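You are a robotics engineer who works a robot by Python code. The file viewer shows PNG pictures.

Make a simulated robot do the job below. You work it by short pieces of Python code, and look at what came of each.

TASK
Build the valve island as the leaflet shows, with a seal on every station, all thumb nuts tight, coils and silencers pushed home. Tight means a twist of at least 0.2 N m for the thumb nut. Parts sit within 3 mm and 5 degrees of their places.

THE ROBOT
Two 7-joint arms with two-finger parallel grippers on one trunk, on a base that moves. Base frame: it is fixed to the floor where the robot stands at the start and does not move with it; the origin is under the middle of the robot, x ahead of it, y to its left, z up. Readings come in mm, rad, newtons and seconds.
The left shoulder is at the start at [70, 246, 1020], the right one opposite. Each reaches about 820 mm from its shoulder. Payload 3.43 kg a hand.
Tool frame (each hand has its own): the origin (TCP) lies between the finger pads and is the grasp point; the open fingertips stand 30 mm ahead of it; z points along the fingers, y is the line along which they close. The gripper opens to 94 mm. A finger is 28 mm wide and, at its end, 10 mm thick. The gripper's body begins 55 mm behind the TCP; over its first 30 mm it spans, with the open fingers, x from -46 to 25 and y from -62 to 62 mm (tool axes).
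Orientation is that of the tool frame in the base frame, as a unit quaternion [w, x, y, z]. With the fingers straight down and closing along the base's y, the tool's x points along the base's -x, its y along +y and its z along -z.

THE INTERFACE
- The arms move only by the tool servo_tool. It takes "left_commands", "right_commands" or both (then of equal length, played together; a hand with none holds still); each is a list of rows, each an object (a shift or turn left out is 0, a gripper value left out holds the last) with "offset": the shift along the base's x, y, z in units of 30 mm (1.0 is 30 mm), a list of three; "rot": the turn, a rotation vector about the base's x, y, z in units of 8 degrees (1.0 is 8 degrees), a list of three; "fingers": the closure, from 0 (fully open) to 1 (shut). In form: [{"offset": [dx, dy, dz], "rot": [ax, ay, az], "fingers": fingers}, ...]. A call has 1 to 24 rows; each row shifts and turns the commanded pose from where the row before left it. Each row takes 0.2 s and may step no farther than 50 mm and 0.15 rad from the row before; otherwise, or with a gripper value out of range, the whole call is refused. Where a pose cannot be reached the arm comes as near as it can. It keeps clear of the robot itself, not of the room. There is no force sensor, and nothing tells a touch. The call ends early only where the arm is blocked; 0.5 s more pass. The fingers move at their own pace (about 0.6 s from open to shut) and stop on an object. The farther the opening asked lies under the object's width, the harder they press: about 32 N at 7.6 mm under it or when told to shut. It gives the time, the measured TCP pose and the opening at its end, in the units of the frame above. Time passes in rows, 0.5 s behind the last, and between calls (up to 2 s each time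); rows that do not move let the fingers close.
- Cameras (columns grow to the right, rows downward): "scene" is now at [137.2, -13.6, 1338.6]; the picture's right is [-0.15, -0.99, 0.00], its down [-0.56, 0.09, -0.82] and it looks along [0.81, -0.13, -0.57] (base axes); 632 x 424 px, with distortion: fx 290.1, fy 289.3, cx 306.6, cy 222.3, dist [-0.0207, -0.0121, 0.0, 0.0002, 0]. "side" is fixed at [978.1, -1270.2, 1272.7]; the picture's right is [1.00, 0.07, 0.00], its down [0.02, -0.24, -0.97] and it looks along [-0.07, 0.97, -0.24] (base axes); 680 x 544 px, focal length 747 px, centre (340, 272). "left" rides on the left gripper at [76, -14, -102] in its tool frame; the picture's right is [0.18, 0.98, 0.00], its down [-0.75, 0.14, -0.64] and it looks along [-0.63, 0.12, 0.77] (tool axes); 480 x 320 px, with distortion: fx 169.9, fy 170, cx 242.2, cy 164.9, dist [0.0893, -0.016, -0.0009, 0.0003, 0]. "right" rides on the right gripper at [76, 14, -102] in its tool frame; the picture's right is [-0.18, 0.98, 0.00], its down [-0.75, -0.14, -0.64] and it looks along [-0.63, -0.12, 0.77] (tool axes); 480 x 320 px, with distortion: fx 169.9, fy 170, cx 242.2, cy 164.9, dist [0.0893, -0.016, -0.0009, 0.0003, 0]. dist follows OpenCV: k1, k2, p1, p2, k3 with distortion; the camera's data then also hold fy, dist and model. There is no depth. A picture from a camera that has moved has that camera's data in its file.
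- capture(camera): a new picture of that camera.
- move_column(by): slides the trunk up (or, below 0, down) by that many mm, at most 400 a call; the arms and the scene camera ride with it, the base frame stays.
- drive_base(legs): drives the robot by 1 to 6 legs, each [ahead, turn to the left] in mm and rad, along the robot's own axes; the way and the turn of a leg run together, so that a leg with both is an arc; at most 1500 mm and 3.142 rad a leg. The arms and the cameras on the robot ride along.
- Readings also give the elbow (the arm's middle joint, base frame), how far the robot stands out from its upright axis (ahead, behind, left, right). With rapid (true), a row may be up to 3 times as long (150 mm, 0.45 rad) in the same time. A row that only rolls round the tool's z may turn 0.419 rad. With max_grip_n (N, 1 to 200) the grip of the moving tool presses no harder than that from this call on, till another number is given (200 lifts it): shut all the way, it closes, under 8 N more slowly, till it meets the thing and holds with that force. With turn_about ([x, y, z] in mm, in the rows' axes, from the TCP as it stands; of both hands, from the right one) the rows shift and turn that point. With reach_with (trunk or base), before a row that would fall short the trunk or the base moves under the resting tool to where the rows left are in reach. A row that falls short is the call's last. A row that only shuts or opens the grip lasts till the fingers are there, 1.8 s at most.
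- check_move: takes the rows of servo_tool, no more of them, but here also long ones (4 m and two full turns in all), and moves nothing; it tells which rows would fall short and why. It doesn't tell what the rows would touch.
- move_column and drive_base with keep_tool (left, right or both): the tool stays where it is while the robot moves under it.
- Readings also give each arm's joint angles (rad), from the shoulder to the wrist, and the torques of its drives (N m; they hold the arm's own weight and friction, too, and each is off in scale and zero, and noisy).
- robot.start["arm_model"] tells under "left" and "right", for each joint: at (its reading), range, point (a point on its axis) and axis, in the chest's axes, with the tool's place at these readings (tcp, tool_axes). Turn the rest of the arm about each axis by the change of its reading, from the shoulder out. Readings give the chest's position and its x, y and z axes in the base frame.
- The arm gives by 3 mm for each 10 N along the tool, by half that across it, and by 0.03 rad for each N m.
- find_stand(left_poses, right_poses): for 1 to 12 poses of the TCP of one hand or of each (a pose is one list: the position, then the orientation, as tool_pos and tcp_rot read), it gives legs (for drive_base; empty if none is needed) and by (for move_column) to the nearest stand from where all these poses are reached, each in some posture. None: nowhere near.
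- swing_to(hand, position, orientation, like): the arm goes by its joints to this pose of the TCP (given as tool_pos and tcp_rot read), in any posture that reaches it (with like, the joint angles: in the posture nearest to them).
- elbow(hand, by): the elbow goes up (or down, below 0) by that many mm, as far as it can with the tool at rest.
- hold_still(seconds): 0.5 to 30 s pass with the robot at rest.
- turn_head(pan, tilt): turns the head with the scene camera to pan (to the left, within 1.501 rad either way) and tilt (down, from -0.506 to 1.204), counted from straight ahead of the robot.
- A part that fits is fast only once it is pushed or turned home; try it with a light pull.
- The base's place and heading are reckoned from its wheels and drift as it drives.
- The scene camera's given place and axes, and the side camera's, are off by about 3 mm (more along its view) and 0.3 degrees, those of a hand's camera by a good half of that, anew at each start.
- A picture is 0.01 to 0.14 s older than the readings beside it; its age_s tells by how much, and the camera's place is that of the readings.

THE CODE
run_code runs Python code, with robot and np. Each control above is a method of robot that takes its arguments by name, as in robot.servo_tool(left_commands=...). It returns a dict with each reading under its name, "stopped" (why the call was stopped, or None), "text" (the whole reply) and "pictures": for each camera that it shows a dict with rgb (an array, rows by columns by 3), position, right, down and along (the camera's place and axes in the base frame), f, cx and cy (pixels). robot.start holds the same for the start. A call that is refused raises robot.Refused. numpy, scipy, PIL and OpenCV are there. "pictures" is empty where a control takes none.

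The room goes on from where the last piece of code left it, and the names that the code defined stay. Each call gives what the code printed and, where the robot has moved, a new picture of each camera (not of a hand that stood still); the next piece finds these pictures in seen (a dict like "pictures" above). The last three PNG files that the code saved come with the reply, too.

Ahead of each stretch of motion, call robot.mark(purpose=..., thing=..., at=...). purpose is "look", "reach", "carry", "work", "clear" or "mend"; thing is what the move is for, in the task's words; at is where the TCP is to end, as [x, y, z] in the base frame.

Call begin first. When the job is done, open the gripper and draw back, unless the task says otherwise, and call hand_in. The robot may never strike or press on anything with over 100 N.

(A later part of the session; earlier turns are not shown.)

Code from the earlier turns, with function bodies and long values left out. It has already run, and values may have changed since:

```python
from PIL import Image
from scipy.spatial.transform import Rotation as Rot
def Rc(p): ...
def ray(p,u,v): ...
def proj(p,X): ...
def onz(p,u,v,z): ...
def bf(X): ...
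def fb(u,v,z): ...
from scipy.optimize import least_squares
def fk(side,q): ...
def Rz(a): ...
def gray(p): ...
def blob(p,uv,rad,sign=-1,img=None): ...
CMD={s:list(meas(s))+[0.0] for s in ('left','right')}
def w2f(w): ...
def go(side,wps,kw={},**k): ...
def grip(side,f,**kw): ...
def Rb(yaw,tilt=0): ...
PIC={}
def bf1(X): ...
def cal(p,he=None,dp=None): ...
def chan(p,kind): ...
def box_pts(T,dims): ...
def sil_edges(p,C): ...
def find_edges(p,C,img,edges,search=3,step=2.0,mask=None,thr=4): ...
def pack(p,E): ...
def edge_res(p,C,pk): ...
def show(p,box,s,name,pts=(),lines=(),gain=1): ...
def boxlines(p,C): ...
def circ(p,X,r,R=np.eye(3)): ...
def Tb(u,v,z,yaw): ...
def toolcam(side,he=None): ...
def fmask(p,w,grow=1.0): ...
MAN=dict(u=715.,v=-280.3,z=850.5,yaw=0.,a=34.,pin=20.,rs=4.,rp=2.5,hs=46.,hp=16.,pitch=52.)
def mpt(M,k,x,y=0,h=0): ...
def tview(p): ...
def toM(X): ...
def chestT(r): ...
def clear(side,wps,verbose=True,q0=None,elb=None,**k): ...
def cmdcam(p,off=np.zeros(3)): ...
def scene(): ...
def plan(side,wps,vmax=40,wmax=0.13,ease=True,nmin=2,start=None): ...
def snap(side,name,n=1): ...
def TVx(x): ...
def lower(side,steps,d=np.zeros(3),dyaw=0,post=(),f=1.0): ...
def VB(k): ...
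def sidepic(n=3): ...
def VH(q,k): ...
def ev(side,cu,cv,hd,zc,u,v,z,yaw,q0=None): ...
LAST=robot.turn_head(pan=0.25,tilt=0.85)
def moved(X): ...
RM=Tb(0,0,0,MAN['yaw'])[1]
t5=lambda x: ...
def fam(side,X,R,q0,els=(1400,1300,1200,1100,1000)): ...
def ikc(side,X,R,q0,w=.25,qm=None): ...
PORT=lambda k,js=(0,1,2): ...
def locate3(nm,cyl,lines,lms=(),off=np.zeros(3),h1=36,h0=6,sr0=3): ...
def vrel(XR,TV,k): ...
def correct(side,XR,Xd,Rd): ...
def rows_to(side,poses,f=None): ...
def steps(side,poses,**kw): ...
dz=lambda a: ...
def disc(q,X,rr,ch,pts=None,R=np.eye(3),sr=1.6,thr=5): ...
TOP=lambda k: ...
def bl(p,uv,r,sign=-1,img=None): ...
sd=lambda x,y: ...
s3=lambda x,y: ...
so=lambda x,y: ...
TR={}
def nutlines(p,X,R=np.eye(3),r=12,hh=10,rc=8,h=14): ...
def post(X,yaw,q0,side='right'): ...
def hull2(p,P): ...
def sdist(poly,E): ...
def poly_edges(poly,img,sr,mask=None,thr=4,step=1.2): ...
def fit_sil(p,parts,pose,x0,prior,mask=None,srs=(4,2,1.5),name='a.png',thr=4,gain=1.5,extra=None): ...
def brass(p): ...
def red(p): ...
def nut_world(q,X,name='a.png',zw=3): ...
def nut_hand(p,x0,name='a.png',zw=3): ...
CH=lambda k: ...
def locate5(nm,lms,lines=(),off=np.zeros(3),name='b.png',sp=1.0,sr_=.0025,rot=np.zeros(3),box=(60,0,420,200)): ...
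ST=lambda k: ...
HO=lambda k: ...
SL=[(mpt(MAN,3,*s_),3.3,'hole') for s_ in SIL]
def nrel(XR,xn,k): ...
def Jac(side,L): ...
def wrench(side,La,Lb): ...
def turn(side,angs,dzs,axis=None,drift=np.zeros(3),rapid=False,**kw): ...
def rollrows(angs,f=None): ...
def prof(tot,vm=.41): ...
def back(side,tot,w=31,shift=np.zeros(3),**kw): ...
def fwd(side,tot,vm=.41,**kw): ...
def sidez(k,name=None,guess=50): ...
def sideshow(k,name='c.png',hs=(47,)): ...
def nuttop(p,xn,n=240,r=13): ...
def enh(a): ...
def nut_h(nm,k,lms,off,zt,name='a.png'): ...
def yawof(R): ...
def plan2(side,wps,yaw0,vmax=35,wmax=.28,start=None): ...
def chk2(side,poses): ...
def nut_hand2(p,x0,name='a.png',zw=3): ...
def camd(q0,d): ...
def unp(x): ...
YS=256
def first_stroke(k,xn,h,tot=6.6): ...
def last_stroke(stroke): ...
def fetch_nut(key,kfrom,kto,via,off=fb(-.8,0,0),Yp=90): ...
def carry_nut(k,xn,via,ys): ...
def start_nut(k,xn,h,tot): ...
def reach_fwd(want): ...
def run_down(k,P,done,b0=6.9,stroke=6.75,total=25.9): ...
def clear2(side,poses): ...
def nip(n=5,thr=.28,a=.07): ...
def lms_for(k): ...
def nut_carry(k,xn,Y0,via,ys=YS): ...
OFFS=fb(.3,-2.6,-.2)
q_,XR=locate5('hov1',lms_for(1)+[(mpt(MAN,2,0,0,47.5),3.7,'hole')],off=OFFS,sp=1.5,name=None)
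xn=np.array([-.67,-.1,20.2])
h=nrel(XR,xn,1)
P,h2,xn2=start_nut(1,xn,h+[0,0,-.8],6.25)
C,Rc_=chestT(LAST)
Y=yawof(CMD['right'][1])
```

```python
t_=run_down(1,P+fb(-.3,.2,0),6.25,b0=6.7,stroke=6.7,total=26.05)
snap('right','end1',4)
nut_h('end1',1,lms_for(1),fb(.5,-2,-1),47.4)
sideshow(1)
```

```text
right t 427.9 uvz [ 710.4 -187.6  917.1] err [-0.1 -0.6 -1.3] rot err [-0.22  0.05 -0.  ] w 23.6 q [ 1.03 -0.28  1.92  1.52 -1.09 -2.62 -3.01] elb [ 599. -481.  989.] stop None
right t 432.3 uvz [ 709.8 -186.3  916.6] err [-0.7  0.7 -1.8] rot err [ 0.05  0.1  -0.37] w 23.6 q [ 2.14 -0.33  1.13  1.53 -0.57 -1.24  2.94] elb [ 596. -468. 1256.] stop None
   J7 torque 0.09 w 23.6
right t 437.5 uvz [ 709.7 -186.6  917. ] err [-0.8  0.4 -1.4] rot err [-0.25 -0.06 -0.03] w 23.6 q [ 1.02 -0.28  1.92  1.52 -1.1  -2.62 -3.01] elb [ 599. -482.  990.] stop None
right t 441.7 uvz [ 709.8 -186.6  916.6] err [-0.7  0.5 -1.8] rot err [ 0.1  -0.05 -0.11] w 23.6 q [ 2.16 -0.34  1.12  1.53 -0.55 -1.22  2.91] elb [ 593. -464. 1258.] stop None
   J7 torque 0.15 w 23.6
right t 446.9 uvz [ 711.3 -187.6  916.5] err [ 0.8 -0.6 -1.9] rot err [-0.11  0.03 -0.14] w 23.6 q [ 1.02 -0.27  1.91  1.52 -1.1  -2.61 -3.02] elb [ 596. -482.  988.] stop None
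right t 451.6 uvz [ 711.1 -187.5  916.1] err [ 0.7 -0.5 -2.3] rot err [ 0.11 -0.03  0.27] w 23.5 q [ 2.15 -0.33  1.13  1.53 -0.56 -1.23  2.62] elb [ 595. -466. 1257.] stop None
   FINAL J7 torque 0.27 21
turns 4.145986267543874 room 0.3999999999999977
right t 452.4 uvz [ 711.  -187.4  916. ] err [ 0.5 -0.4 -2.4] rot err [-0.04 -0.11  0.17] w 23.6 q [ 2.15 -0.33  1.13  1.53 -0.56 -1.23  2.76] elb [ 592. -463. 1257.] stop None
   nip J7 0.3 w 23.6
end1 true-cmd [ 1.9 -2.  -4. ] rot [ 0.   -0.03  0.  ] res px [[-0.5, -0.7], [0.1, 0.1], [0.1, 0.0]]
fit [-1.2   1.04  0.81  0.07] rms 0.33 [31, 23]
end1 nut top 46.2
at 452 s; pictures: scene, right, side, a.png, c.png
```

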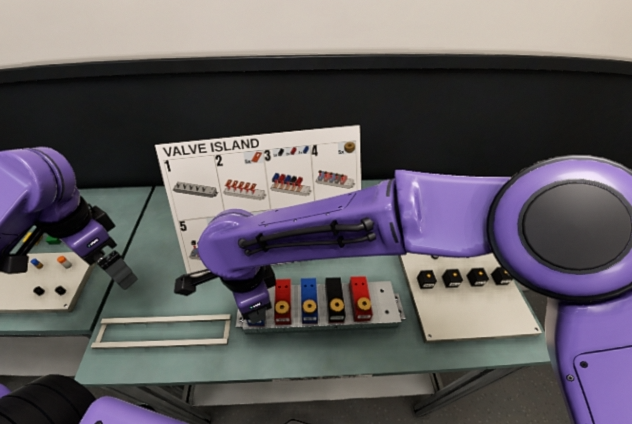

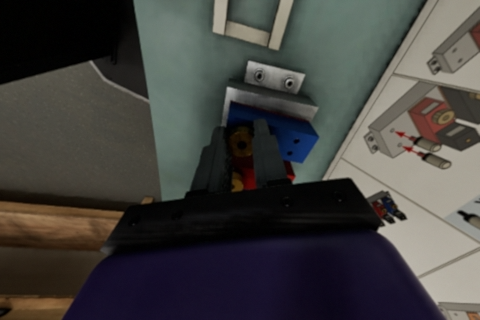

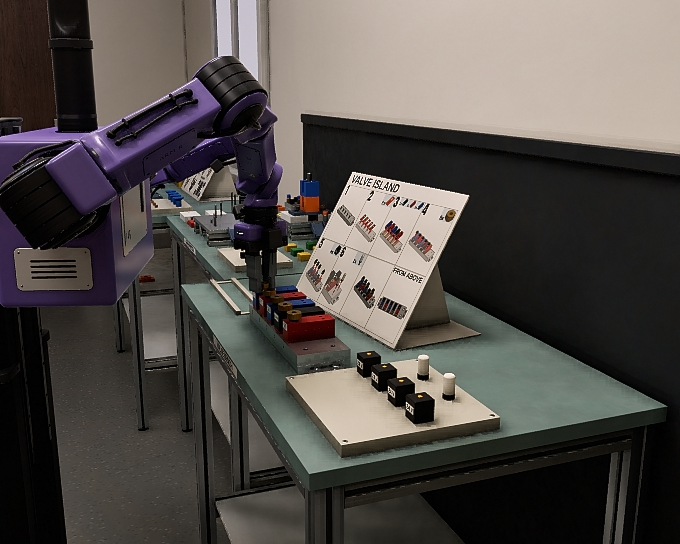

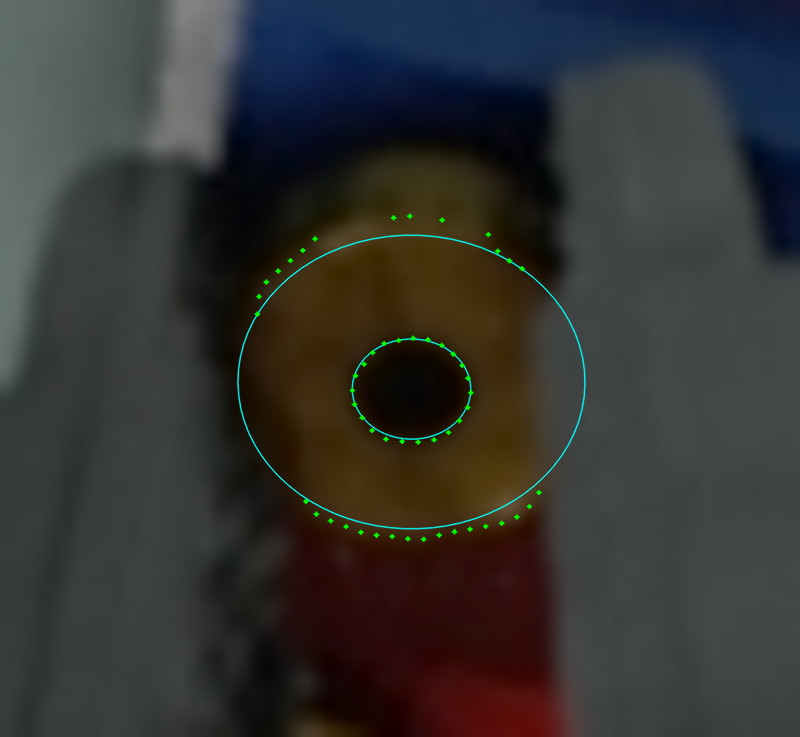

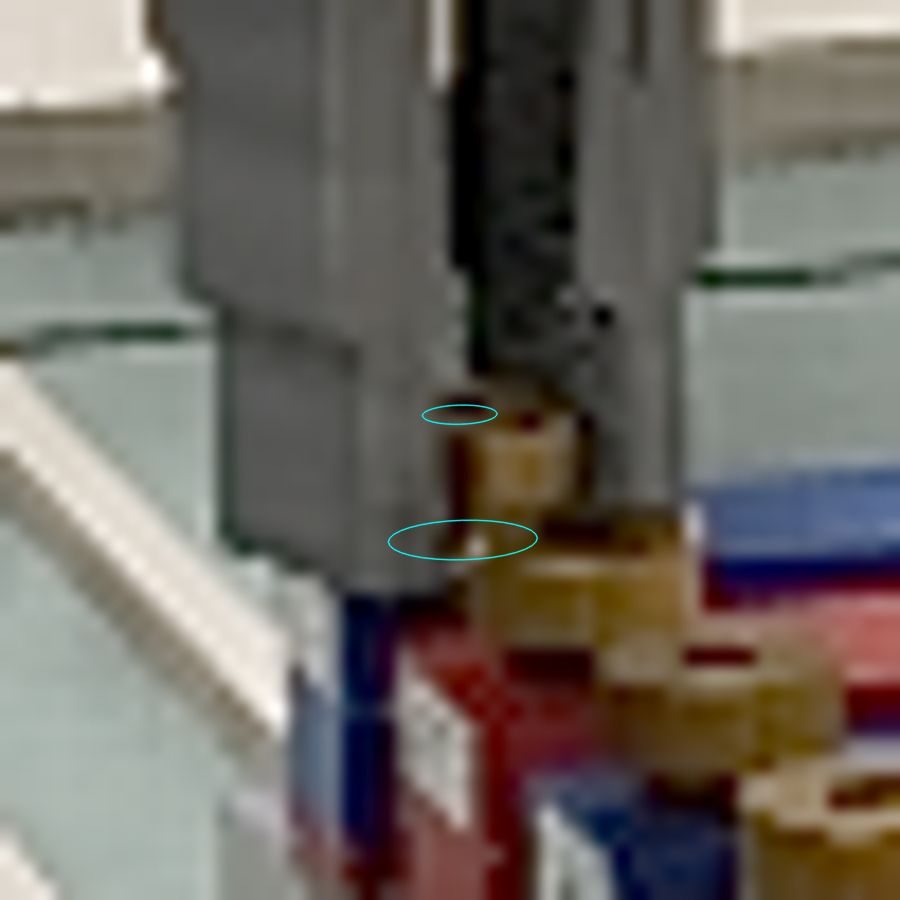

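```python
t_=nip(1,a=.09)
def led(q,X):
    c=proj(q,X)[0];rad=np.ptp(circ(q,X,3),axis=0).max()/2;b=blob(q,c,max(2.4,rad+1.5),1,red(q)-q['rgb'][...,2]*.3);return None if b is None else b[0]
def locate_tray(nm,ks,off=np.zeros(3),sp=1.5):
    p=PIC[nm];q0=cmdcam(p,off);X=np.array([TR[k] for k in ks]);d=np.zeros(6)
    for it in range(2):
        q=camd(q0,d);uv=[]
        for k in ks:
            if k[0]=='c': uv.append(led(q,TR[k]))
            else: uv.append(blob(q,proj(q,TR[k])[0],max(2.4,np.ptp(circ(q,TR[k],4),axis=0).max()/2+1.5),-1,np.log(red(q)+12)*70)[0])
        s=least_squares(lambda d:np.r_[(proj(camd(q0,d),X)-np.array(uv)).ravel()/.25,d[:3]/sp,d[3:]/.002],d,loss='soft_l1',f_scale=1.5,x_scale='jac');d=s.x
    q=camd(q0,d);T=cal(toolcam('right'));Rt=Rc(q).T@Rc(T);Xt=q['position']-Rt@T['position'];print(nm,'true-cmd',bf1(Xt-p['cmd'][0]),np.degrees(d[3:]).round(2),'res',(proj(q,X)-np.array(uv)).round(1).tolist());return q,(Xt,Rt)
VW=[locate_tray('r51',['c1','c2','c3','c4','n1'],fb(-1.5,-1.5,0))[0],locate_tray('r52',['c1','c2','c3','n2'],fb(-1.5,-1.5,0))[0],locate_tray('r62',['c2','c3','n3','n5'])[0],locate_tray('heldn4',['c1','c2','n5'],fb(0,-1.5,0))[0],locate_tray('heldn3',['c2','c3','n5'])[0],locate_tray('heldn5',['c2','c3'],fb(0,-1.5,-1))[0]]
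def fit_coil(views,key,dims,free_dims=True,name='a.png'):
    x=np.r_[bf1(TR[key])[:2],866.,0,dims];m=lambda q:fmask(q,q['w'])
    un=lambda x:box_pts(Tb(*x[:4]),(x[4],x[5],-x[6],0))
    for sr in (4,2,1.5):
        C=un(x);EE=[(q,find_edges(q,C,chan(q,'dark'),sil_edges(q,C),sr,mask=m(q),thr=6)) for q in views];PK=[(q,pack(q,E)) for q,E in EE if len(E)]
        s=least_squares(lambda y:np.concatenate([edge_res(q,un(y),k) for q,k in PK]+[(y[4:]-dims)*(.01 if free_dims else 30)]),x,loss='soft_l1',f_scale=.3);x=s.x
    print(key,x.round(2),np.std(s.fun).round(2));t=[]
    for q,E in EE:
        c=proj(q,un(x).mean(0))[0];show(q,(int(c[0])-50,int(c[1])-50,int(c[0])+50,int(c[1])+50),4,name,[e[2] for e in E],boxlines(q,un(x)),2);t.append(np.array(Image.open(name)))
    Image.fromarray(np.hstack(t)).save(name);return x
c1=fit_coil([VW[0],VW[1],VW[3]],'c1',np.array([30,26,30.]),name='a.png')
c2=fit_coil([VW[0],VW[1],VW[3]],'c2',np.array([30,26,30.]),name='b.png')
c3=fit_coil([VW[2],VW[4],VW[5]],'c3',np.array([30,26,30.]),name='c.png')
```

```text
right t 453.4 uvz [ 710.9 -187.4  916.1] err [ 0.4 -0.3 -2.3] rot err [0.   0.   0.16] w 23.6 q [ 2.14 -0.33  1.13  1.53 -0.56 -1.24  2.94] elb [ 596. -468. 1257.] stop None
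   nip J7 0.22 w 23.6
r51 true-cmd [-1.7 -1.4 -0.6] [0.01 0.01 0.02] res [[-0.0, 0.0], [0.1, -0.1], [-0.1, 0.0], [0.0, -0.0], [-0.0, 0.0]]
r52 true-cmd [-1.8 -1.9 -0.1] [-0.04  0.01  0.  ] res [[0.0, -0.1], [-0.2, 0.0], [0.0, 0.0], [0.2, 0.1]]
r62 true-cmd [-0.5  0.2 -0.1] [-0.02  0.04 -0.01] res [[-0.0, -0.0], [-0.0, 0.0], [0.0, 0.0], [0.0, -0.1]]
heldn4 true-cmd [ 0.1 -0.2 -0.9] [ 0.01 -0.04  0.12] res [[-0.1, -0.2], [0.2, -0.1], [-0.1, 0.2]]
heldn3 true-cmd [-0.1  0.1 -1. ] [-0.01  0.02 -0.01] res [[-0.1, 0.0], [0.0, -0.0], [0.0, -0.0]]
heldn5 true-cmd [-0.1 -1.  -2.1] [ 0.   -0.    0.03] res [[0.1, -0.0], [-0.1, 0.0]]
c1 [ 782.2  -552.65  866.42    0.24   29.15   27.29   33.39] 0.26
c2 [ 782.59 -610.77  865.73    0.39   29.13   27.45   30.49] 0.25
c3 [ 782.71 -668.76  865.93    0.06   28.98   27.19   30.94] 0.22
at 453 s; pictures: scene, right, side, a.png, b.png, c.png
```

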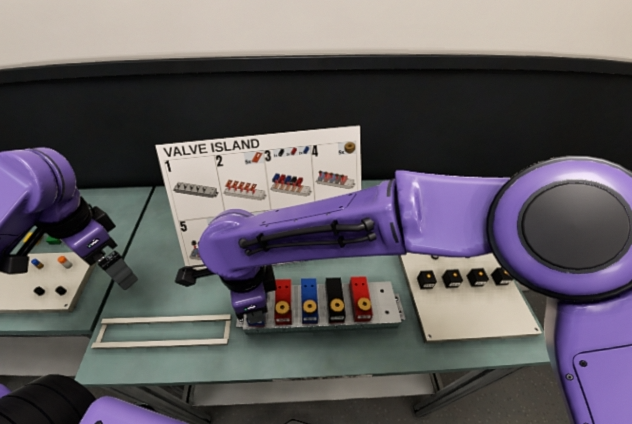

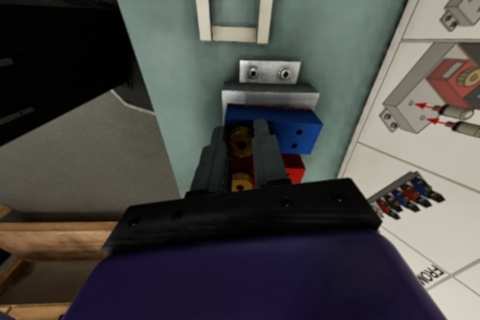

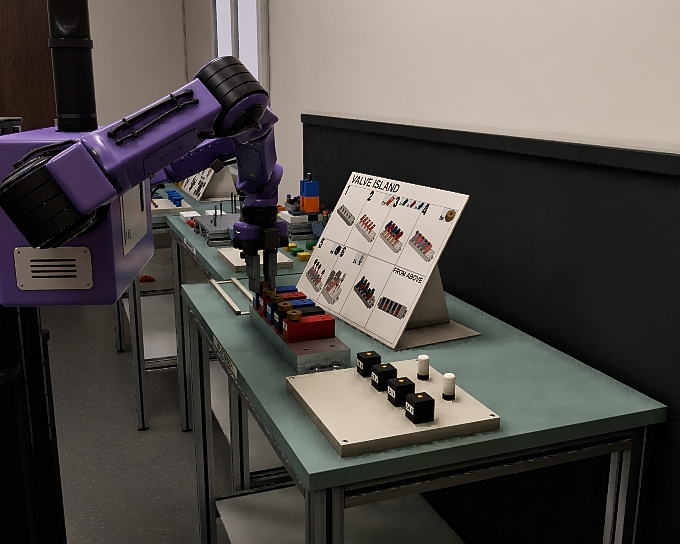

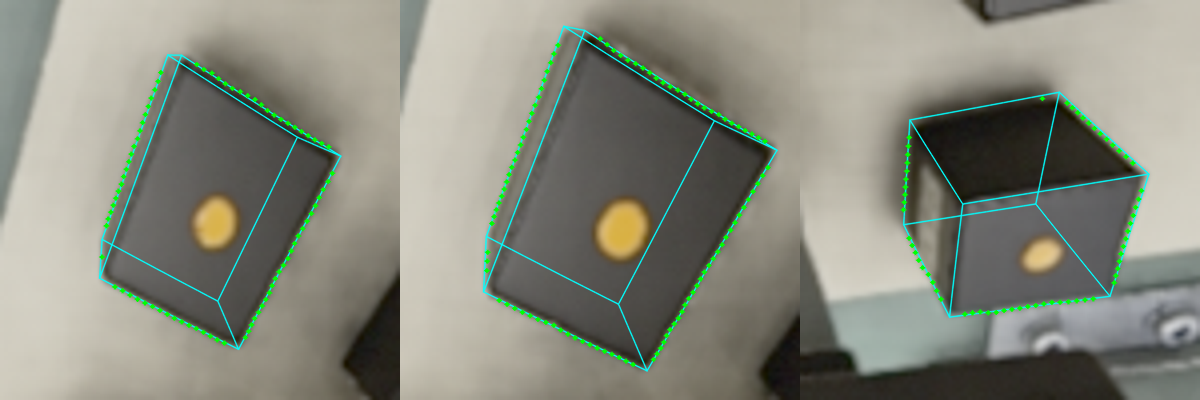

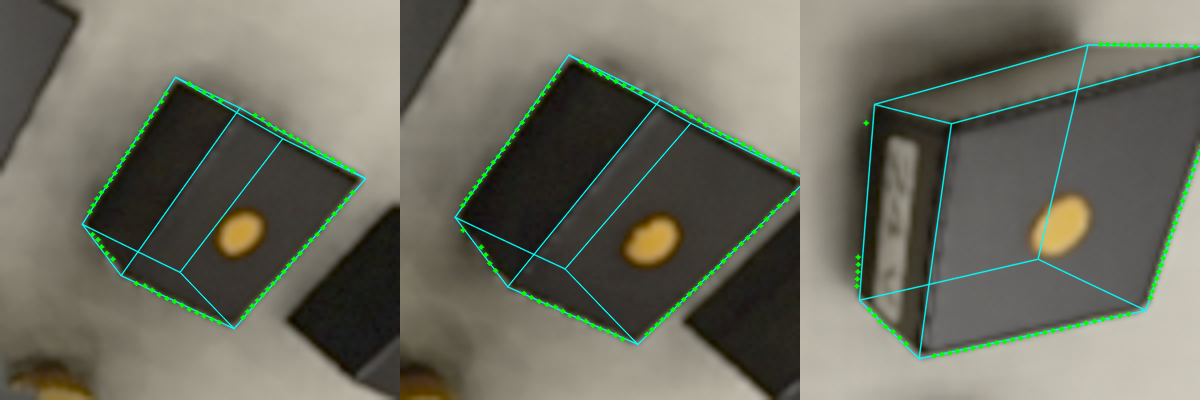

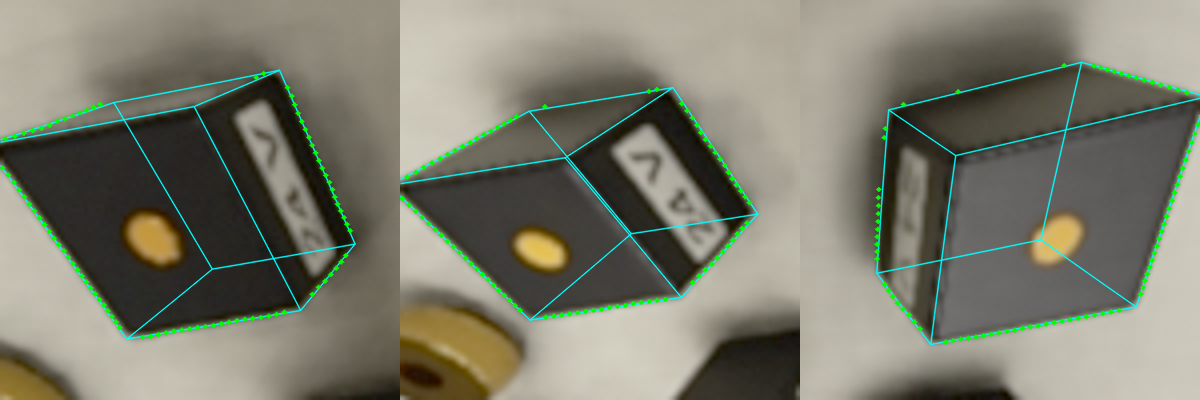

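```python
back('right',.9,shift=np.array([0,0,.8]))
t_=nip(4,thr=.34)
```

```text
right t 456.3 uvz [ 711.3 -186.2  917.8] err [ 0.9  0.9 -1.4] rot err [-0.11  0.11 -0.18] w 23.6 q [ 1.97 -0.26  1.25  1.53 -0.74 -1.41  2.2 ] elb [ 614. -489. 1220.] stop None
right t 457.3 uvz [ 711.1 -186.6  918.4] err [ 0.6  0.4 -0.8] rot err [ 0.11 -0.01  0.15] w 23.6 q [ 1.99 -0.26  1.24  1.53 -0.72 -1.39  2.32] elb [ 609. -490. 1224.] stop None
   nip J7 0.19 w 23.6
right t 458.4 uvz [ 711.3 -186.6  918.3] err [ 0.9  0.4 -0.9] rot err [-0.13 -0.1   0.22] w 23.4 q [ 2.03 -0.28  1.21  1.53 -0.68 -1.36  2.43] elb [ 610. -487. 1234.] stop None
   nip J7 0.13 w 23.4
right t 459.3 uvz [ 711.3 -186.6  918.2] err [ 0.8  0.5 -1. ] rot err [-0.16 -0.2   0.44] w 23.4 q [ 2.05 -0.29  1.2   1.53 -0.67 -1.34  2.55] elb [ 606. -479. 1232.] stop None
   nip J7 0.39 w 23.4
at 459 s; pictures: scene, right, side
```

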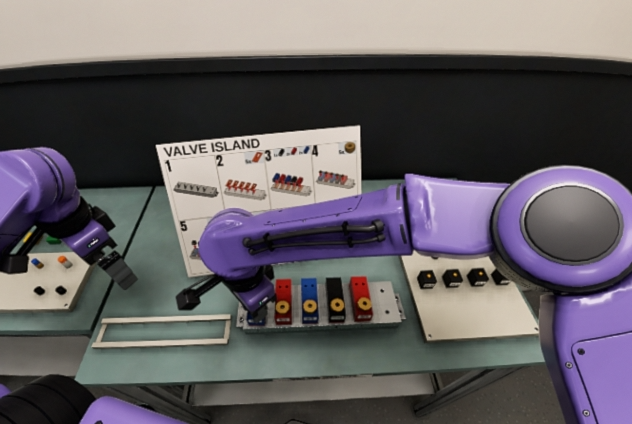

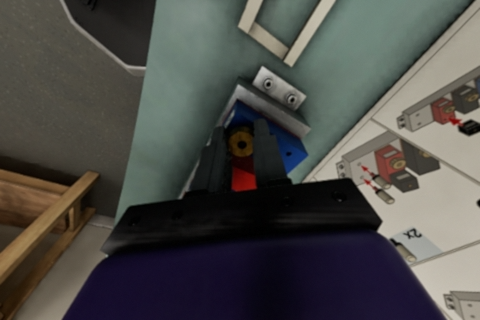

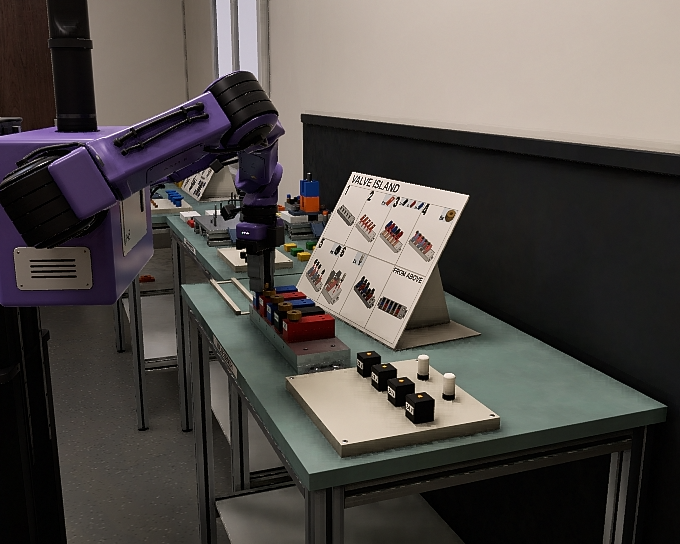

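```python
Y=yawof(CMD['right'][1]);print(Y)
X0=CMD['right'][0].copy();G=TR['c1']*[1,1,0]-fb(-.6,-.4,0);ZC=873.8
wp=[(X0+[0,0,27],None,None,18),(fb(745,-390,948),Rb(-22),w2f(38)),(G+fb(-2,12,930),Rb(-2),None),(G+[0,0,903],Rb(0),None,24),(G+[0,0,ZC],None,None,13)]
s0=[X0,CMD['right'][1],w2f(34)]
clear('right',wp,vmax=42,start=s0);rows,e=plan('right',wp,vmax=42,start=s0);t=robot.check_move(right_commands=rows)['text'];print(t);assert 'every' in t
robot.mark(purpose='clear',thing='thumb nut on station 1',at=(X0+[0,0,27]).tolist())
grip('right',w2f(34))
robot.mark(purpose='reach',thing='coil for station 5',at=(G+[0,0,ZC]).tolist())
go('right',wp,vmax=42)
snap('right','pickc1',4)
q_,XR=locate_tray('pickc1',['c1','c2','c3','c4'],fb(-.6,-.4,0))
print('coil top centre in tool',(XR[1].T@(TR['c1']-[0,0,1.8]-XR[0])).round(2))
Image.fromarray(PIC['pickc1']['rgb'].astype(np.uint8)).resize((1200,800),Image.BICUBIC).save('a.png')
```

```text
-49.7425633807468
n 17 grip/wrist/forearm-leaflet, wall: [122. 190. 198. 339.] at [16 16 16 16] ik err 0.0 q [ 1.76  0.7   1.18  1.75 -1.03 -1.52  1.16] elb [ 520. -740. 1157.]
every row is in reach
right t 460.0 uvz [ 710.7 -187.8  917.4] err [ 0.2 -0.8 -1.8] rot err [-0.05 -0.22 -0.25] w 34.3 q [ 2.05 -0.29  1.2   1.53 -0.67 -1.33  2.56] elb [ 604. -480. 1238.] stop None
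right t 463.9 uvz [ 783.2 -554.2  871.4] err [ 0.5 -1.7 -2.4] rot err [-0.11 -0.03 -0.33] w 38.4 q [ 1.76  0.69  1.16  1.74 -1.04 -1.5   1.15] elb [ 521. -739. 1159.] stop None
pickc1 true-cmd [ 0.  -1.3 -1.8] [ 0.11  0.05 -0.08] res [[0.1, 0.4], [-0.1, -0.1], [-0.0, -0.2], [0.1, -0.0]]
coil top centre in tool [0.62 0.92 6.42]
at 464 s; pictures: scene, right, side, a.png
```

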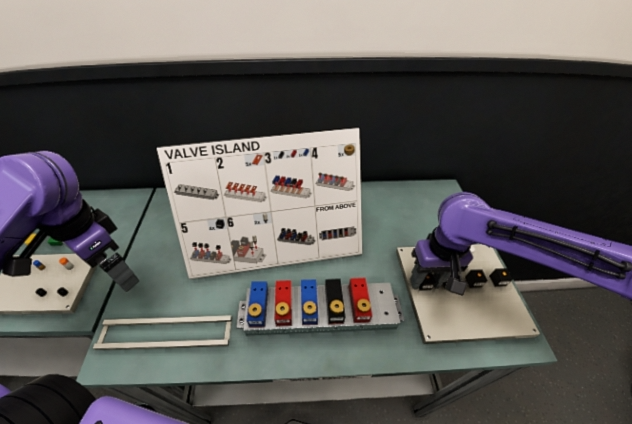

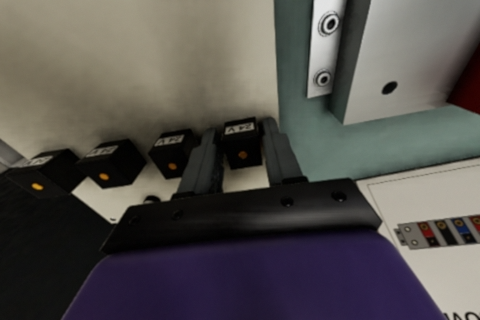

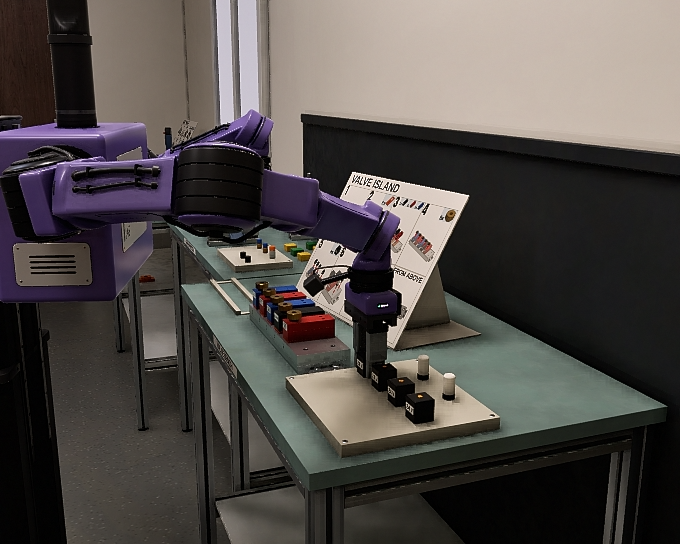

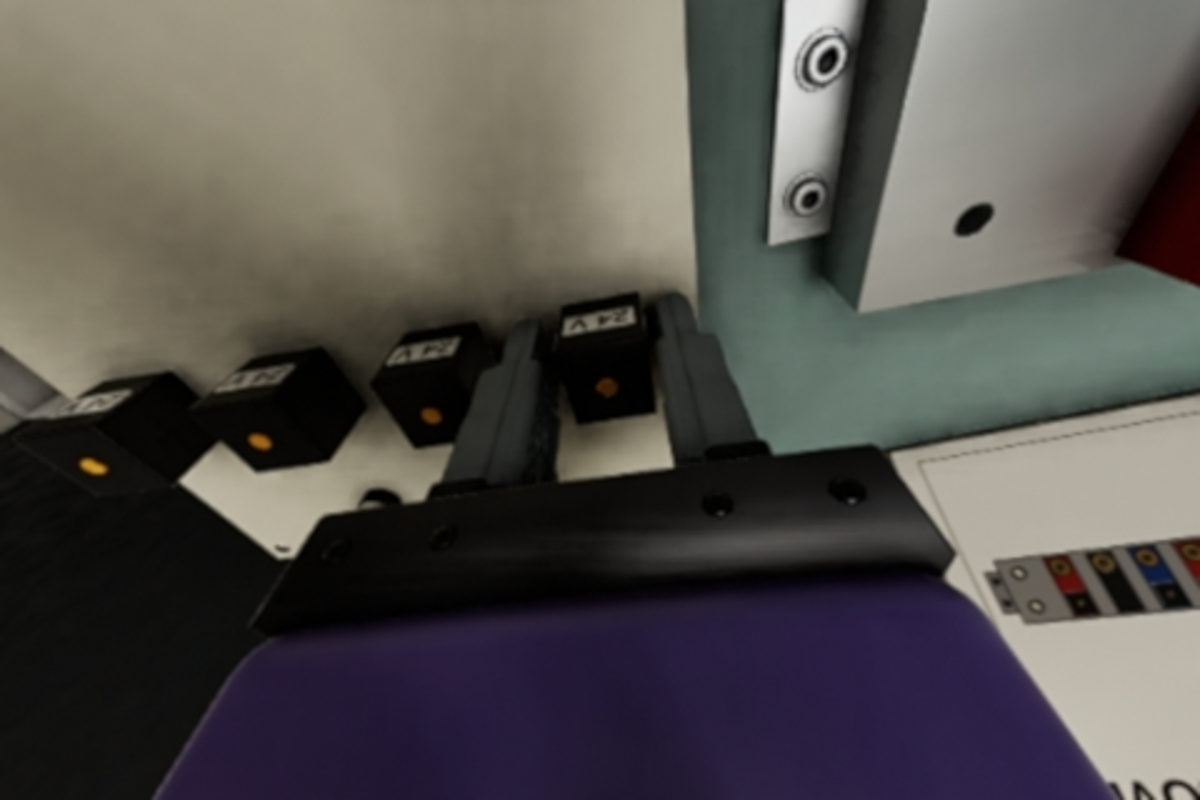

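```python
grip('right',1.0,max_grip_n=200)
snap('right','heldc1',6)
q_,XR=locate_tray('heldc1',['c2','c3','c4'],fb(0,-1.3,-1.8))
def coil_hand(p,zt,name='a.png'):
    """LED and silhouette in the tool frame; zt: depth of the top face"""
    T=tview(p);c=proj(T,[0,0,zt-1.8])[0];b=blob(T,c,5.5,1,red(T)-T['rgb'][...,2]*.7)[0];r=ray(T,*b);L=T['position']+r*(zt-1.8-T['position'][2])/r[2]
    B=np.diag([-1.,1,-1]);pose=lambda x:(np.array([x[0],x[1],x[2]]),B@Rot.from_euler('zy',np.radians(x[3:5])).as_matrix());x=np.r_[L[:2],zt,0,0];m=fmask(p,p['w'],0);img=-np.log(gray(p)+15)*60
    for sr in (2.5,1.5):
        C=box_pts(pose(x),(29,27,-30.3,0));E=find_edges(T,C,img,sil_edges(T,C),sr,mask=m,step=1.2,thr=3);pk=pack(T,E)
        def f(x):
            X,R=pose(x);return np.r_[edge_res(T,box_pts((X,R),(29,27,-30.3,0)),pk)*.5,(proj(T,X+1.8*R[:,2])[0]-b)*3,(x[2]-zt)*1,x[3]*.7,x[4]*.3]
        s=least_squares(f,x,loss='soft_l1',f_scale=.3);x=s.x
    print('LED in tool',L.round(2),'box',x.round(2),np.std(s.fun).round(2))
    show(T,(205,100,285,185),10,name,[e[2] for e in E]+[b],boxlines(T,box_pts(pose(x),(29,27,-30.3,0))),2.2);return L,x
L,xc=coil_hand(PIC['heldc1'],(XR[1].T@(TR['c1']-[0,0,1.8]-XR[0]))[2])
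S6=scene();S6['rgb']=np.mean([robot.capture(camera='scene')['pictures']['scene']['rgb'] for i in range(10)],0)
# register the scene view on nut bores and silencer holes, then read the coil holes
Xs=[mpt(MAN,k,0,0,47.5) for k in range(1,6)]+[s_[0] for s_ in SL];mx=S6['rgb'].max(2).astype(float)
uv=[blob(S6,proj(S6,X)[0],3,-1,mx)[0] for X in Xs]
s=least_squares(lambda d:np.r_[(proj(camd(S6,d),Xs)-np.array(uv)).ravel()/.15,d[:3]/2,d[3:]/.002],np.zeros(6),x_scale='jac');S6c=camd(S6,s.x);print((proj(S6c,Xs)-np.array(uv)).round(2).tolist())
for k in (1,2,3,5):
    print(k,[ (toM(onz(S6c,*blob(S6c,proj(S6c,mpt(MAN,k,50,y,33))[0],2.6,-1,mx)[0],MAN['z']+33))-toM(mpt(MAN,k,50,y))).round(2)[:2].tolist() for y in (7,-7)])
for nm,k,lm,of in (('r66',5,[ST(2),ST(3)]+SL,fb(0,-3,0)),('r65',5,[ST(2),ST(3)]+SL,fb(0,-2.5,1.4)),('r61',5,[ST(4),ST(3)]+SL[1:],fb(0,-2.4,0)),('end3',3,[ST(2)]+HO(2),fb(0,-2,-2))):
    q_,_=locate5(nm,lm,off=of,sp=1.5,name=None);mx=q_['rgb'].max(2).astype(float)
    print('  ',k,[ (toM(onz(q_,*blob(q_,proj(q_,mpt(MAN,k,50,y,33))[0],4.5,-1,mx)[0],MAN['z']+33))-toM(mpt(MAN,k,50,y))).round(2)[:2].tolist() for y in (7,-7)])
```

```text
right t 464.5 uvz [ 783.3 -554.2  871.3] err [ 0.6 -1.8 -2.5] rot err [-0.14  0.09 -0.33] w 31.1 q [ 1.76  0.69  1.16  1.74 -1.04 -1.5   1.15] elb [ 521. -739. 1159.] stop None
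heldc1 true-cmd [-0.1 -1.3 -2.1] [ 0.03  0.02 -0.03] res [[0.0, 0.1], [-0.0, -0.1], [0.0, -0.0]]
LED in tool [ 0.99 -0.04  4.29] box [ 0.54 -0.2   6.68  0.19 -0.86] 0.13
[[0.1, -0.12], [-0.03, 0.04], [-0.04, 0.18], [0.05, 0.13], [-0.09, 0.05], [-0.06, -0.14], [0.1, -0.17]]
1 [[-0.9, -1.68], [-1.11, -1.85]]
2 [[-0.73, -0.53], [-0.24, -0.58]]
3 [[-0.18, -0.9], [-0.31, -0.65]]
5 [[-0.44, -0.04], [-0.68, -0.72]]
r66 true-cmd [ 0.2 -3.2 -0.5] rot [-0.18 -0.05  0.03] res px [[0.1, 0.1], [-0.2, -0.3], [0.1, 0.2]]
   5 [[-0.21, -0.88], [-0.57, -0.89]]
r65 true-cmd [ 0.4 -2.7  1.6] rot [-0.17 -0.05  0.01] res px [[0.1, 0.1], [-0.2, -0.2], [0.1, 0.2]]
   5 [[-0.4, -1.06], [-0.44, -0.93]]
r61 true-cmd [-0.3 -2.4  0.2] rot [-0.07  0.01 -0.07] res px [[0.0, -0.2], [-0.0, 0.0], [-0.0, 0.2]]
   5 [[-0.49, -0.83], [-0.71, -0.63]]
end3 true-cmd [-0.7 -2.  -1.2] rot [0.02 0.04 0.15] res px [[0.0, 0.3], [-0.2, -1.2], [-0.0, -1.2]]
   3 [[0.16, -1.47], [-0.18, -1.46]]
at 465 s; pictures: scene, right, side, a.png
```

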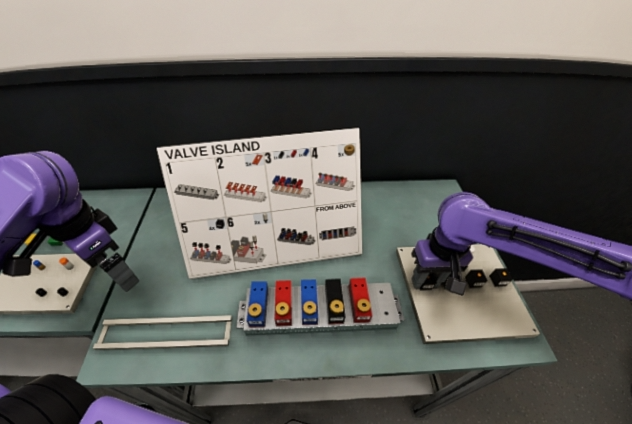

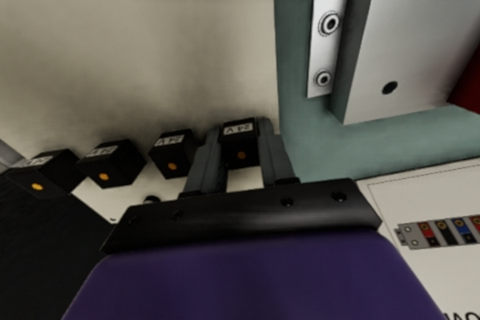

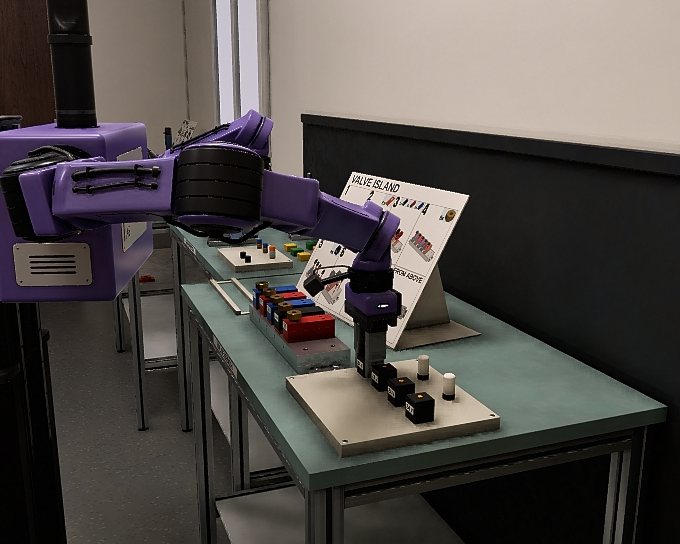

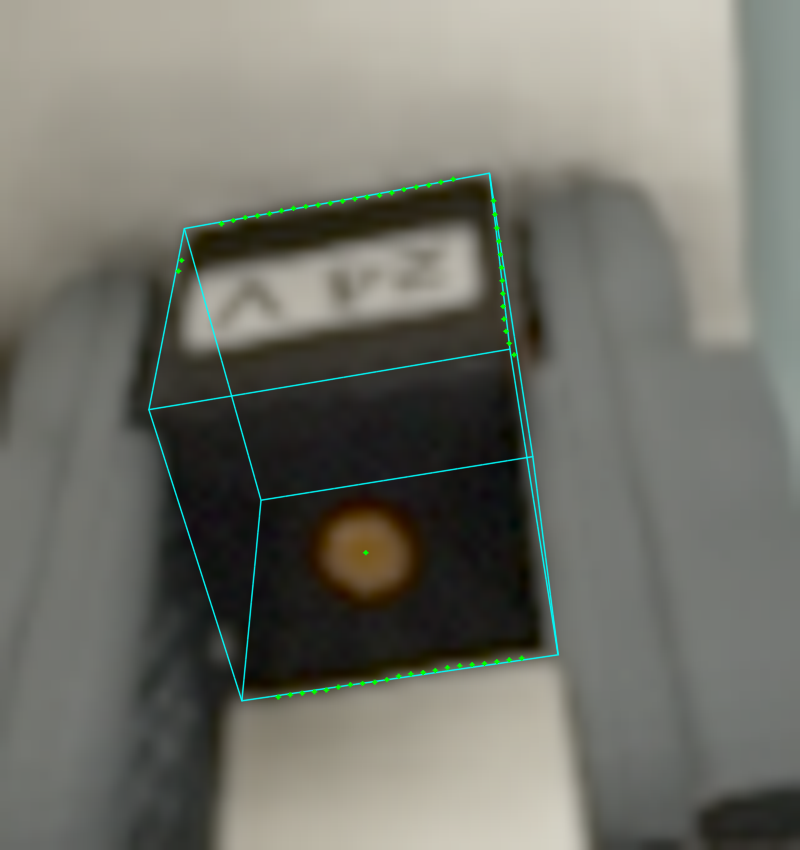

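```python
HOF={5:(-.45,-.85),3:(-.1,-1.1),2:(-.4,-.8),1:(-.8,-1.5)}
def HO(k): return [(mpt(MAN,k,50+HOF[k][0],y+HOF[k][1],33),2.5,'hole',.7) for y in (7,-7)]
NB_=lambda k:(mpt(MAN,k,0,0,47.5),3.8,'hole')
def coil_pose(k): 
    a=np.arctan2(HOF[k][1],50);return mpt(MAN,k,50+HOF[k][0],HOF[k][1],33),np.degrees(a)+MAN['yaw']
xc=np.array([.8,0,6.3])
Xh,yw=coil_pose(5);Rt=Rb(yw);Xt=Xh+[0,0,22]-Rt@(xc+[0,0,30])-fb(0,-1.8,-1);print(bf1(Xt),yw)
G=CMD['right'][0].copy()
wp=[(G+[0,0,12],None,None,8),(G+[0,0,40],None,None,22),(fb(770,-480,950),Rt,None),(Xt+fb(0,-10,10),None,None),(Xt,None,None,12)]
clear('right',wp,vmax=36)
robot.mark(purpose='carry',thing='coil to valve 5',at=(Xt-[0,0,22]).tolist())
go('right',wp,vmax=36)
snap('right','hovc5',6)
L,xb=coil_hand(PIC['hovc5'],6.3)
q_,XR=locate5('hovc5',[NB_(k) for k in (2,3,4,5)]+HO(3)+HO(2)+SL,off=fb(0,-1.8,-1),sp=1.5)
D=sidepic(8);X=Xh;c=proj(D,X)[0].astype(int);show(D,(c[0]-25,c[1]-38,c[0]+25,c[1]+12),18,'c.png',gain=1.9,lines=[circ(D,l[0]+[0,0,a],2) for l in HO(5) for a in (0,12,22)])
```

```text
[ 761.9 -396.   941.1] -0.9285000552907087
n 10 grip/wrist/forearm-leaflet, wall: [123. 191. 199. 339.] at [0 0 0 0] ik err 0.0 q [ 1.92  0.36  1.23  1.79 -0.84 -1.54  1.51] elb [ 575. -662. 1214.]
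right t 467.1 uvz [ 761.2 -396.1  939.4] err [-0.7 -0.1 -1.7] rot err [-0.09 -0.14  0.02] w 31.2 q [ 1.92  0.36  1.21  1.8  -0.85 -1.53  1.51] elb [ 575. -663. 1213.] stop None
LED in tool [0.77 0.09 4.5 ] box [ 0.73  0.1   6.32 -0.17 -0.57] 0.14
hovc5 true-cmd [ 0.6 -2.  -2.9] rot [-0.03  0.1  -0.  ] res px [[-0.1, 0.2], [0.3, -0.0], [-0.1, 0.2], [-0.1, -0.0], [-0.3, 0.1], [0.2, -0.4], [0.0, -0.2], [-0.0, -0.4], [0.0, 0.1]]
at 467 s; pictures: scene, right, side, a.png, b.png, c.png
```

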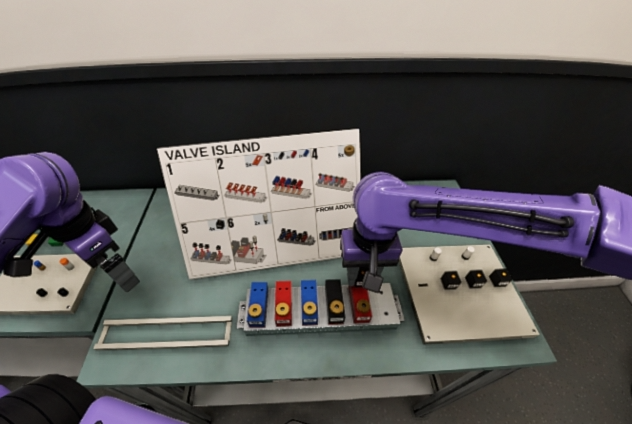

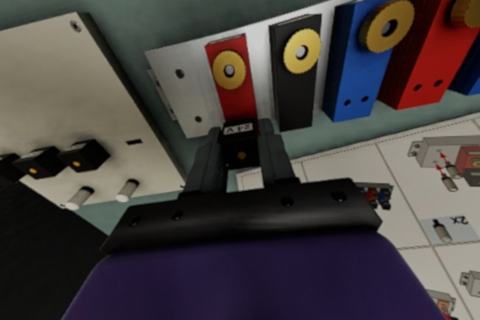

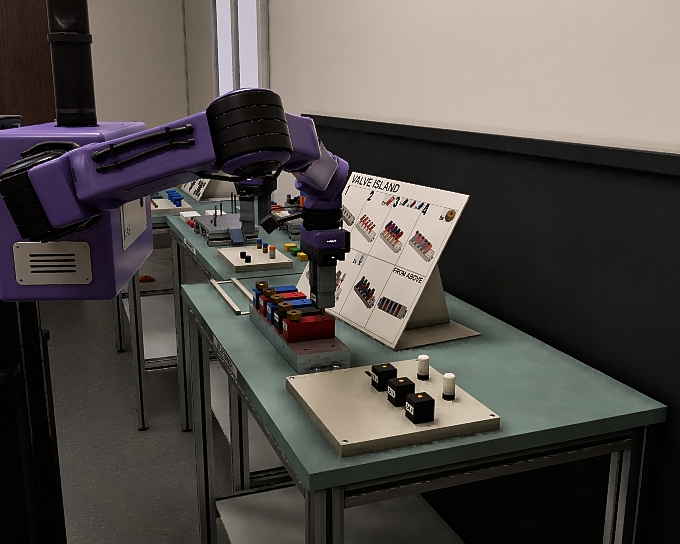

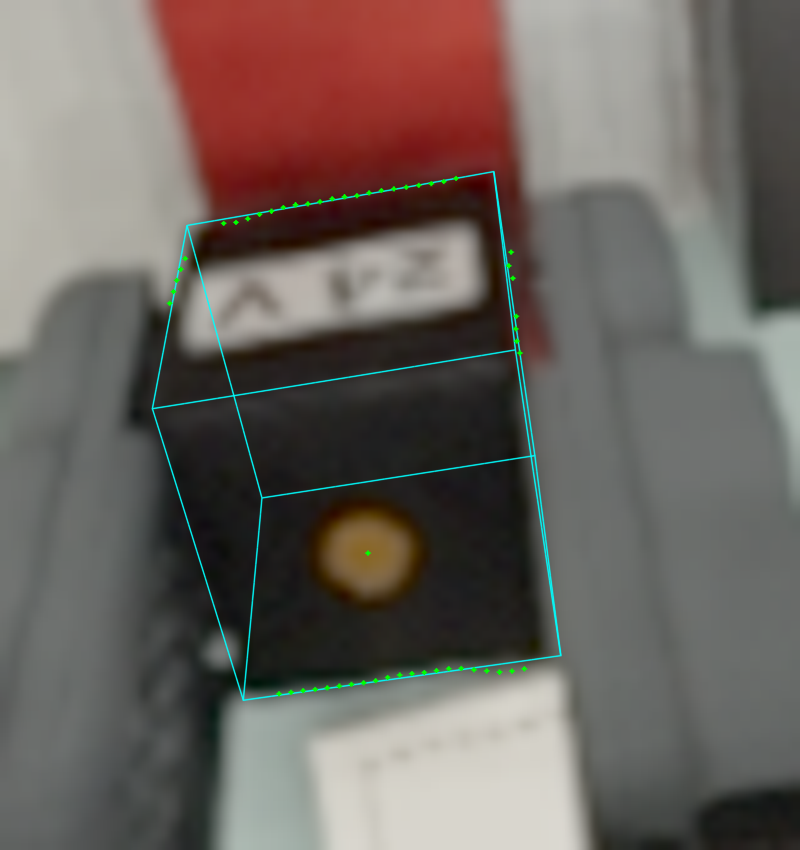

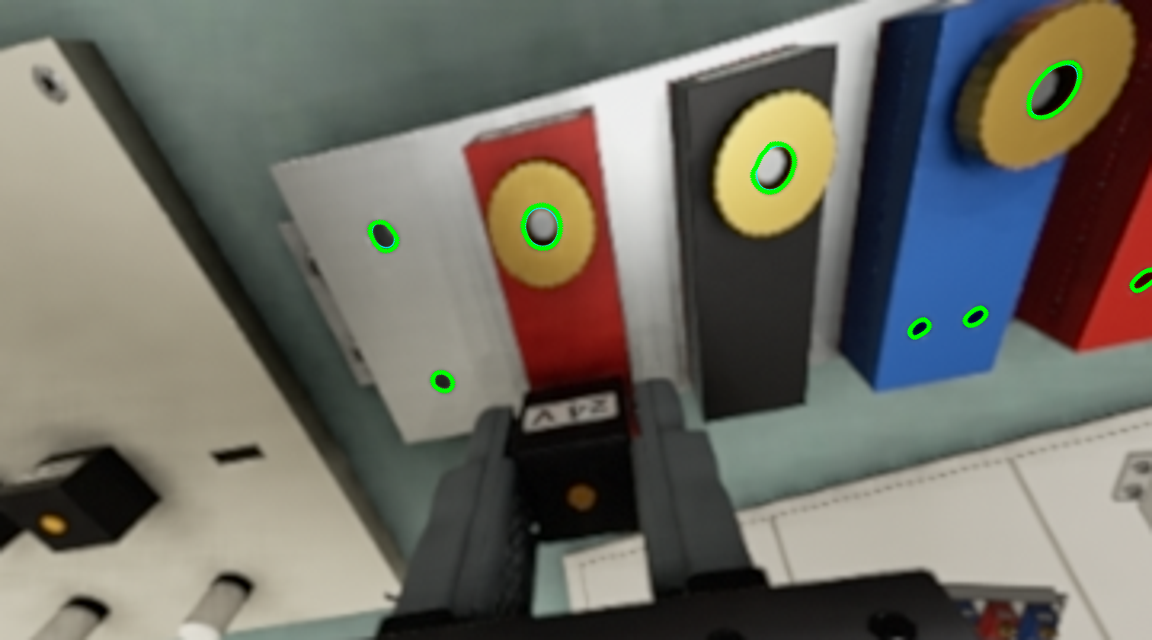

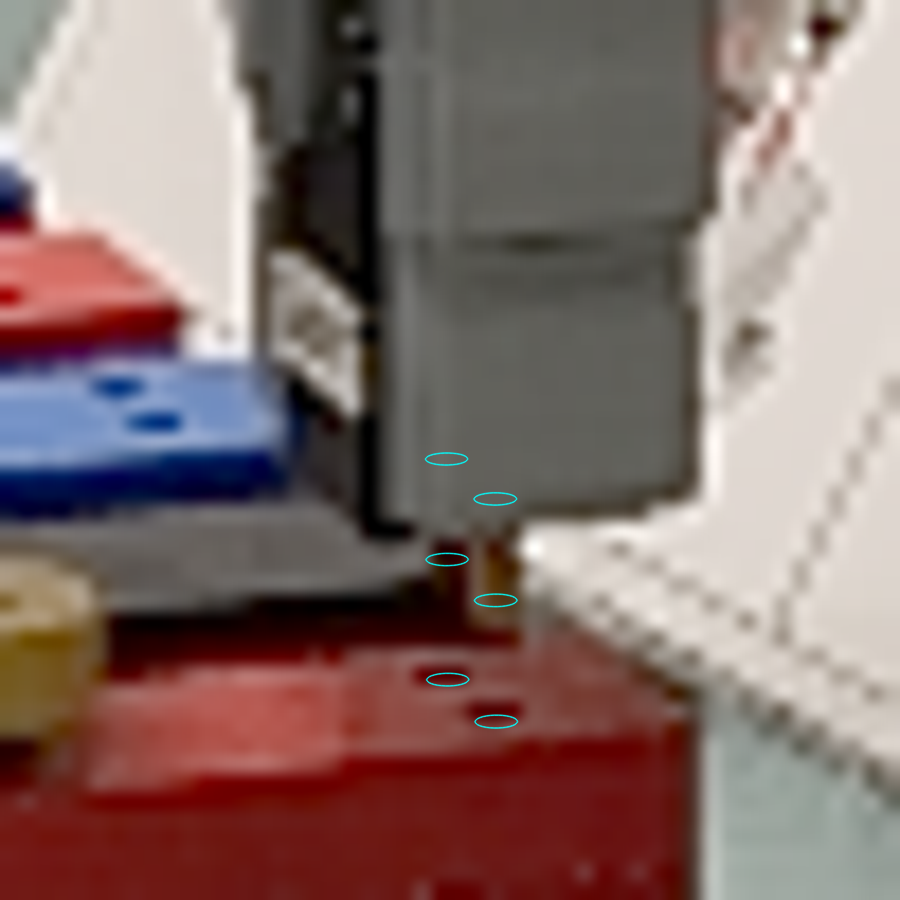

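```python
def crel(XR,xc,k):
    Xh,yw=coil_pose(k);h=RM.T@(XR[0]+XR[1]@(np.array(xc[:3])+[0,0,30])-Xh);d=RM.T@XR[1]@np.diag([-1.,1,-1]);dy=np.degrees(np.arctan2(d[1,0],d[0,0]))+MAN['yaw']-yw
    print('coil bottom rel. holes',h.round(2),'yaw',round(dy,2),'tilt',np.degrees(d[2,:2]).round(2));return h,dy
xc=np.array([.75,.05,6.3]);h,dy=crel(XR,xc,5)
Lh=LAST
lower('right',[2,5,4,2.5],d=-(RM@np.array([h[0],h[1],0])))
snap('right','inc5',6)
L,xb=coil_hand(PIC['inc5'],6.3)
q_,XR=locate5('inc5',[NB_(k) for k in (2,3,4,5)]+HO(3)+HO(2)+SL,off=fb(.5,-2,-2),sp=1.5);h,dy=crel(XR,xc,5)
print(Lh['right_joint torques'],LAST['right_joint torques'],wrench('right',Lh,LAST))
def sidecoil(k,name='c.png'):
    D=sidepic(8);X=coil_pose(k)[0];c=proj(D,X)[0].astype(int);show(D,(c[0]-25,c[1]-32,c[0]+25,c[1]+12),18,name,gain=1.9,lines=boxlines(D,box_pts((X,RM@Rz(np.radians(coil_pose(k)[1]))),(28,26,0,30))))
sidecoil(5)
```

```text
coil bottom rel. holes [ 0.58 -0.14 20.11] yaw -0.0 tilt [-0.1  -0.04]
right t 468.4 uvz [ 761.2 -396.2  928.2] err [-0.1 -0.3  0.6] rot err [-0.09 -0.14  0.02] w 31.2 q [ 1.89  0.35  1.21  1.79 -0.88 -1.52  1.52] elb [ 579. -665. 1208.] stop None
LED in tool [0.71 0.   4.5 ] box [0.71 0.05 6.37 0.05 0.59] 0.13
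inc5 true-cmd [ 1.  -1.8 -0.9] rot [-0.07  0.09  0.02] res px [[-0.1, 0.2], [0.4, 0.1], [-0.1, 0.1], [-0.1, -0.1], [-0.2, 0.0], [0.2, -0.3], [0.0, -0.3], [-0.1, -0.3], [-0.0, 0.1]]
coil bottom rel. holes [0.38 0.1  8.64] yaw 0.02 tilt [-0.09 -0.08]
[13.67, 0.74, 8.14, -2.39, 0.03, -0.11, -0.08] [12.92, 0.29, 7.06, -1.98, 0.02, 0.05, -0.06] [ 0.4   0.7  -3.2  -0.02]
at 468 s; pictures: scene, right, side, a.png, b.png, c.png
```

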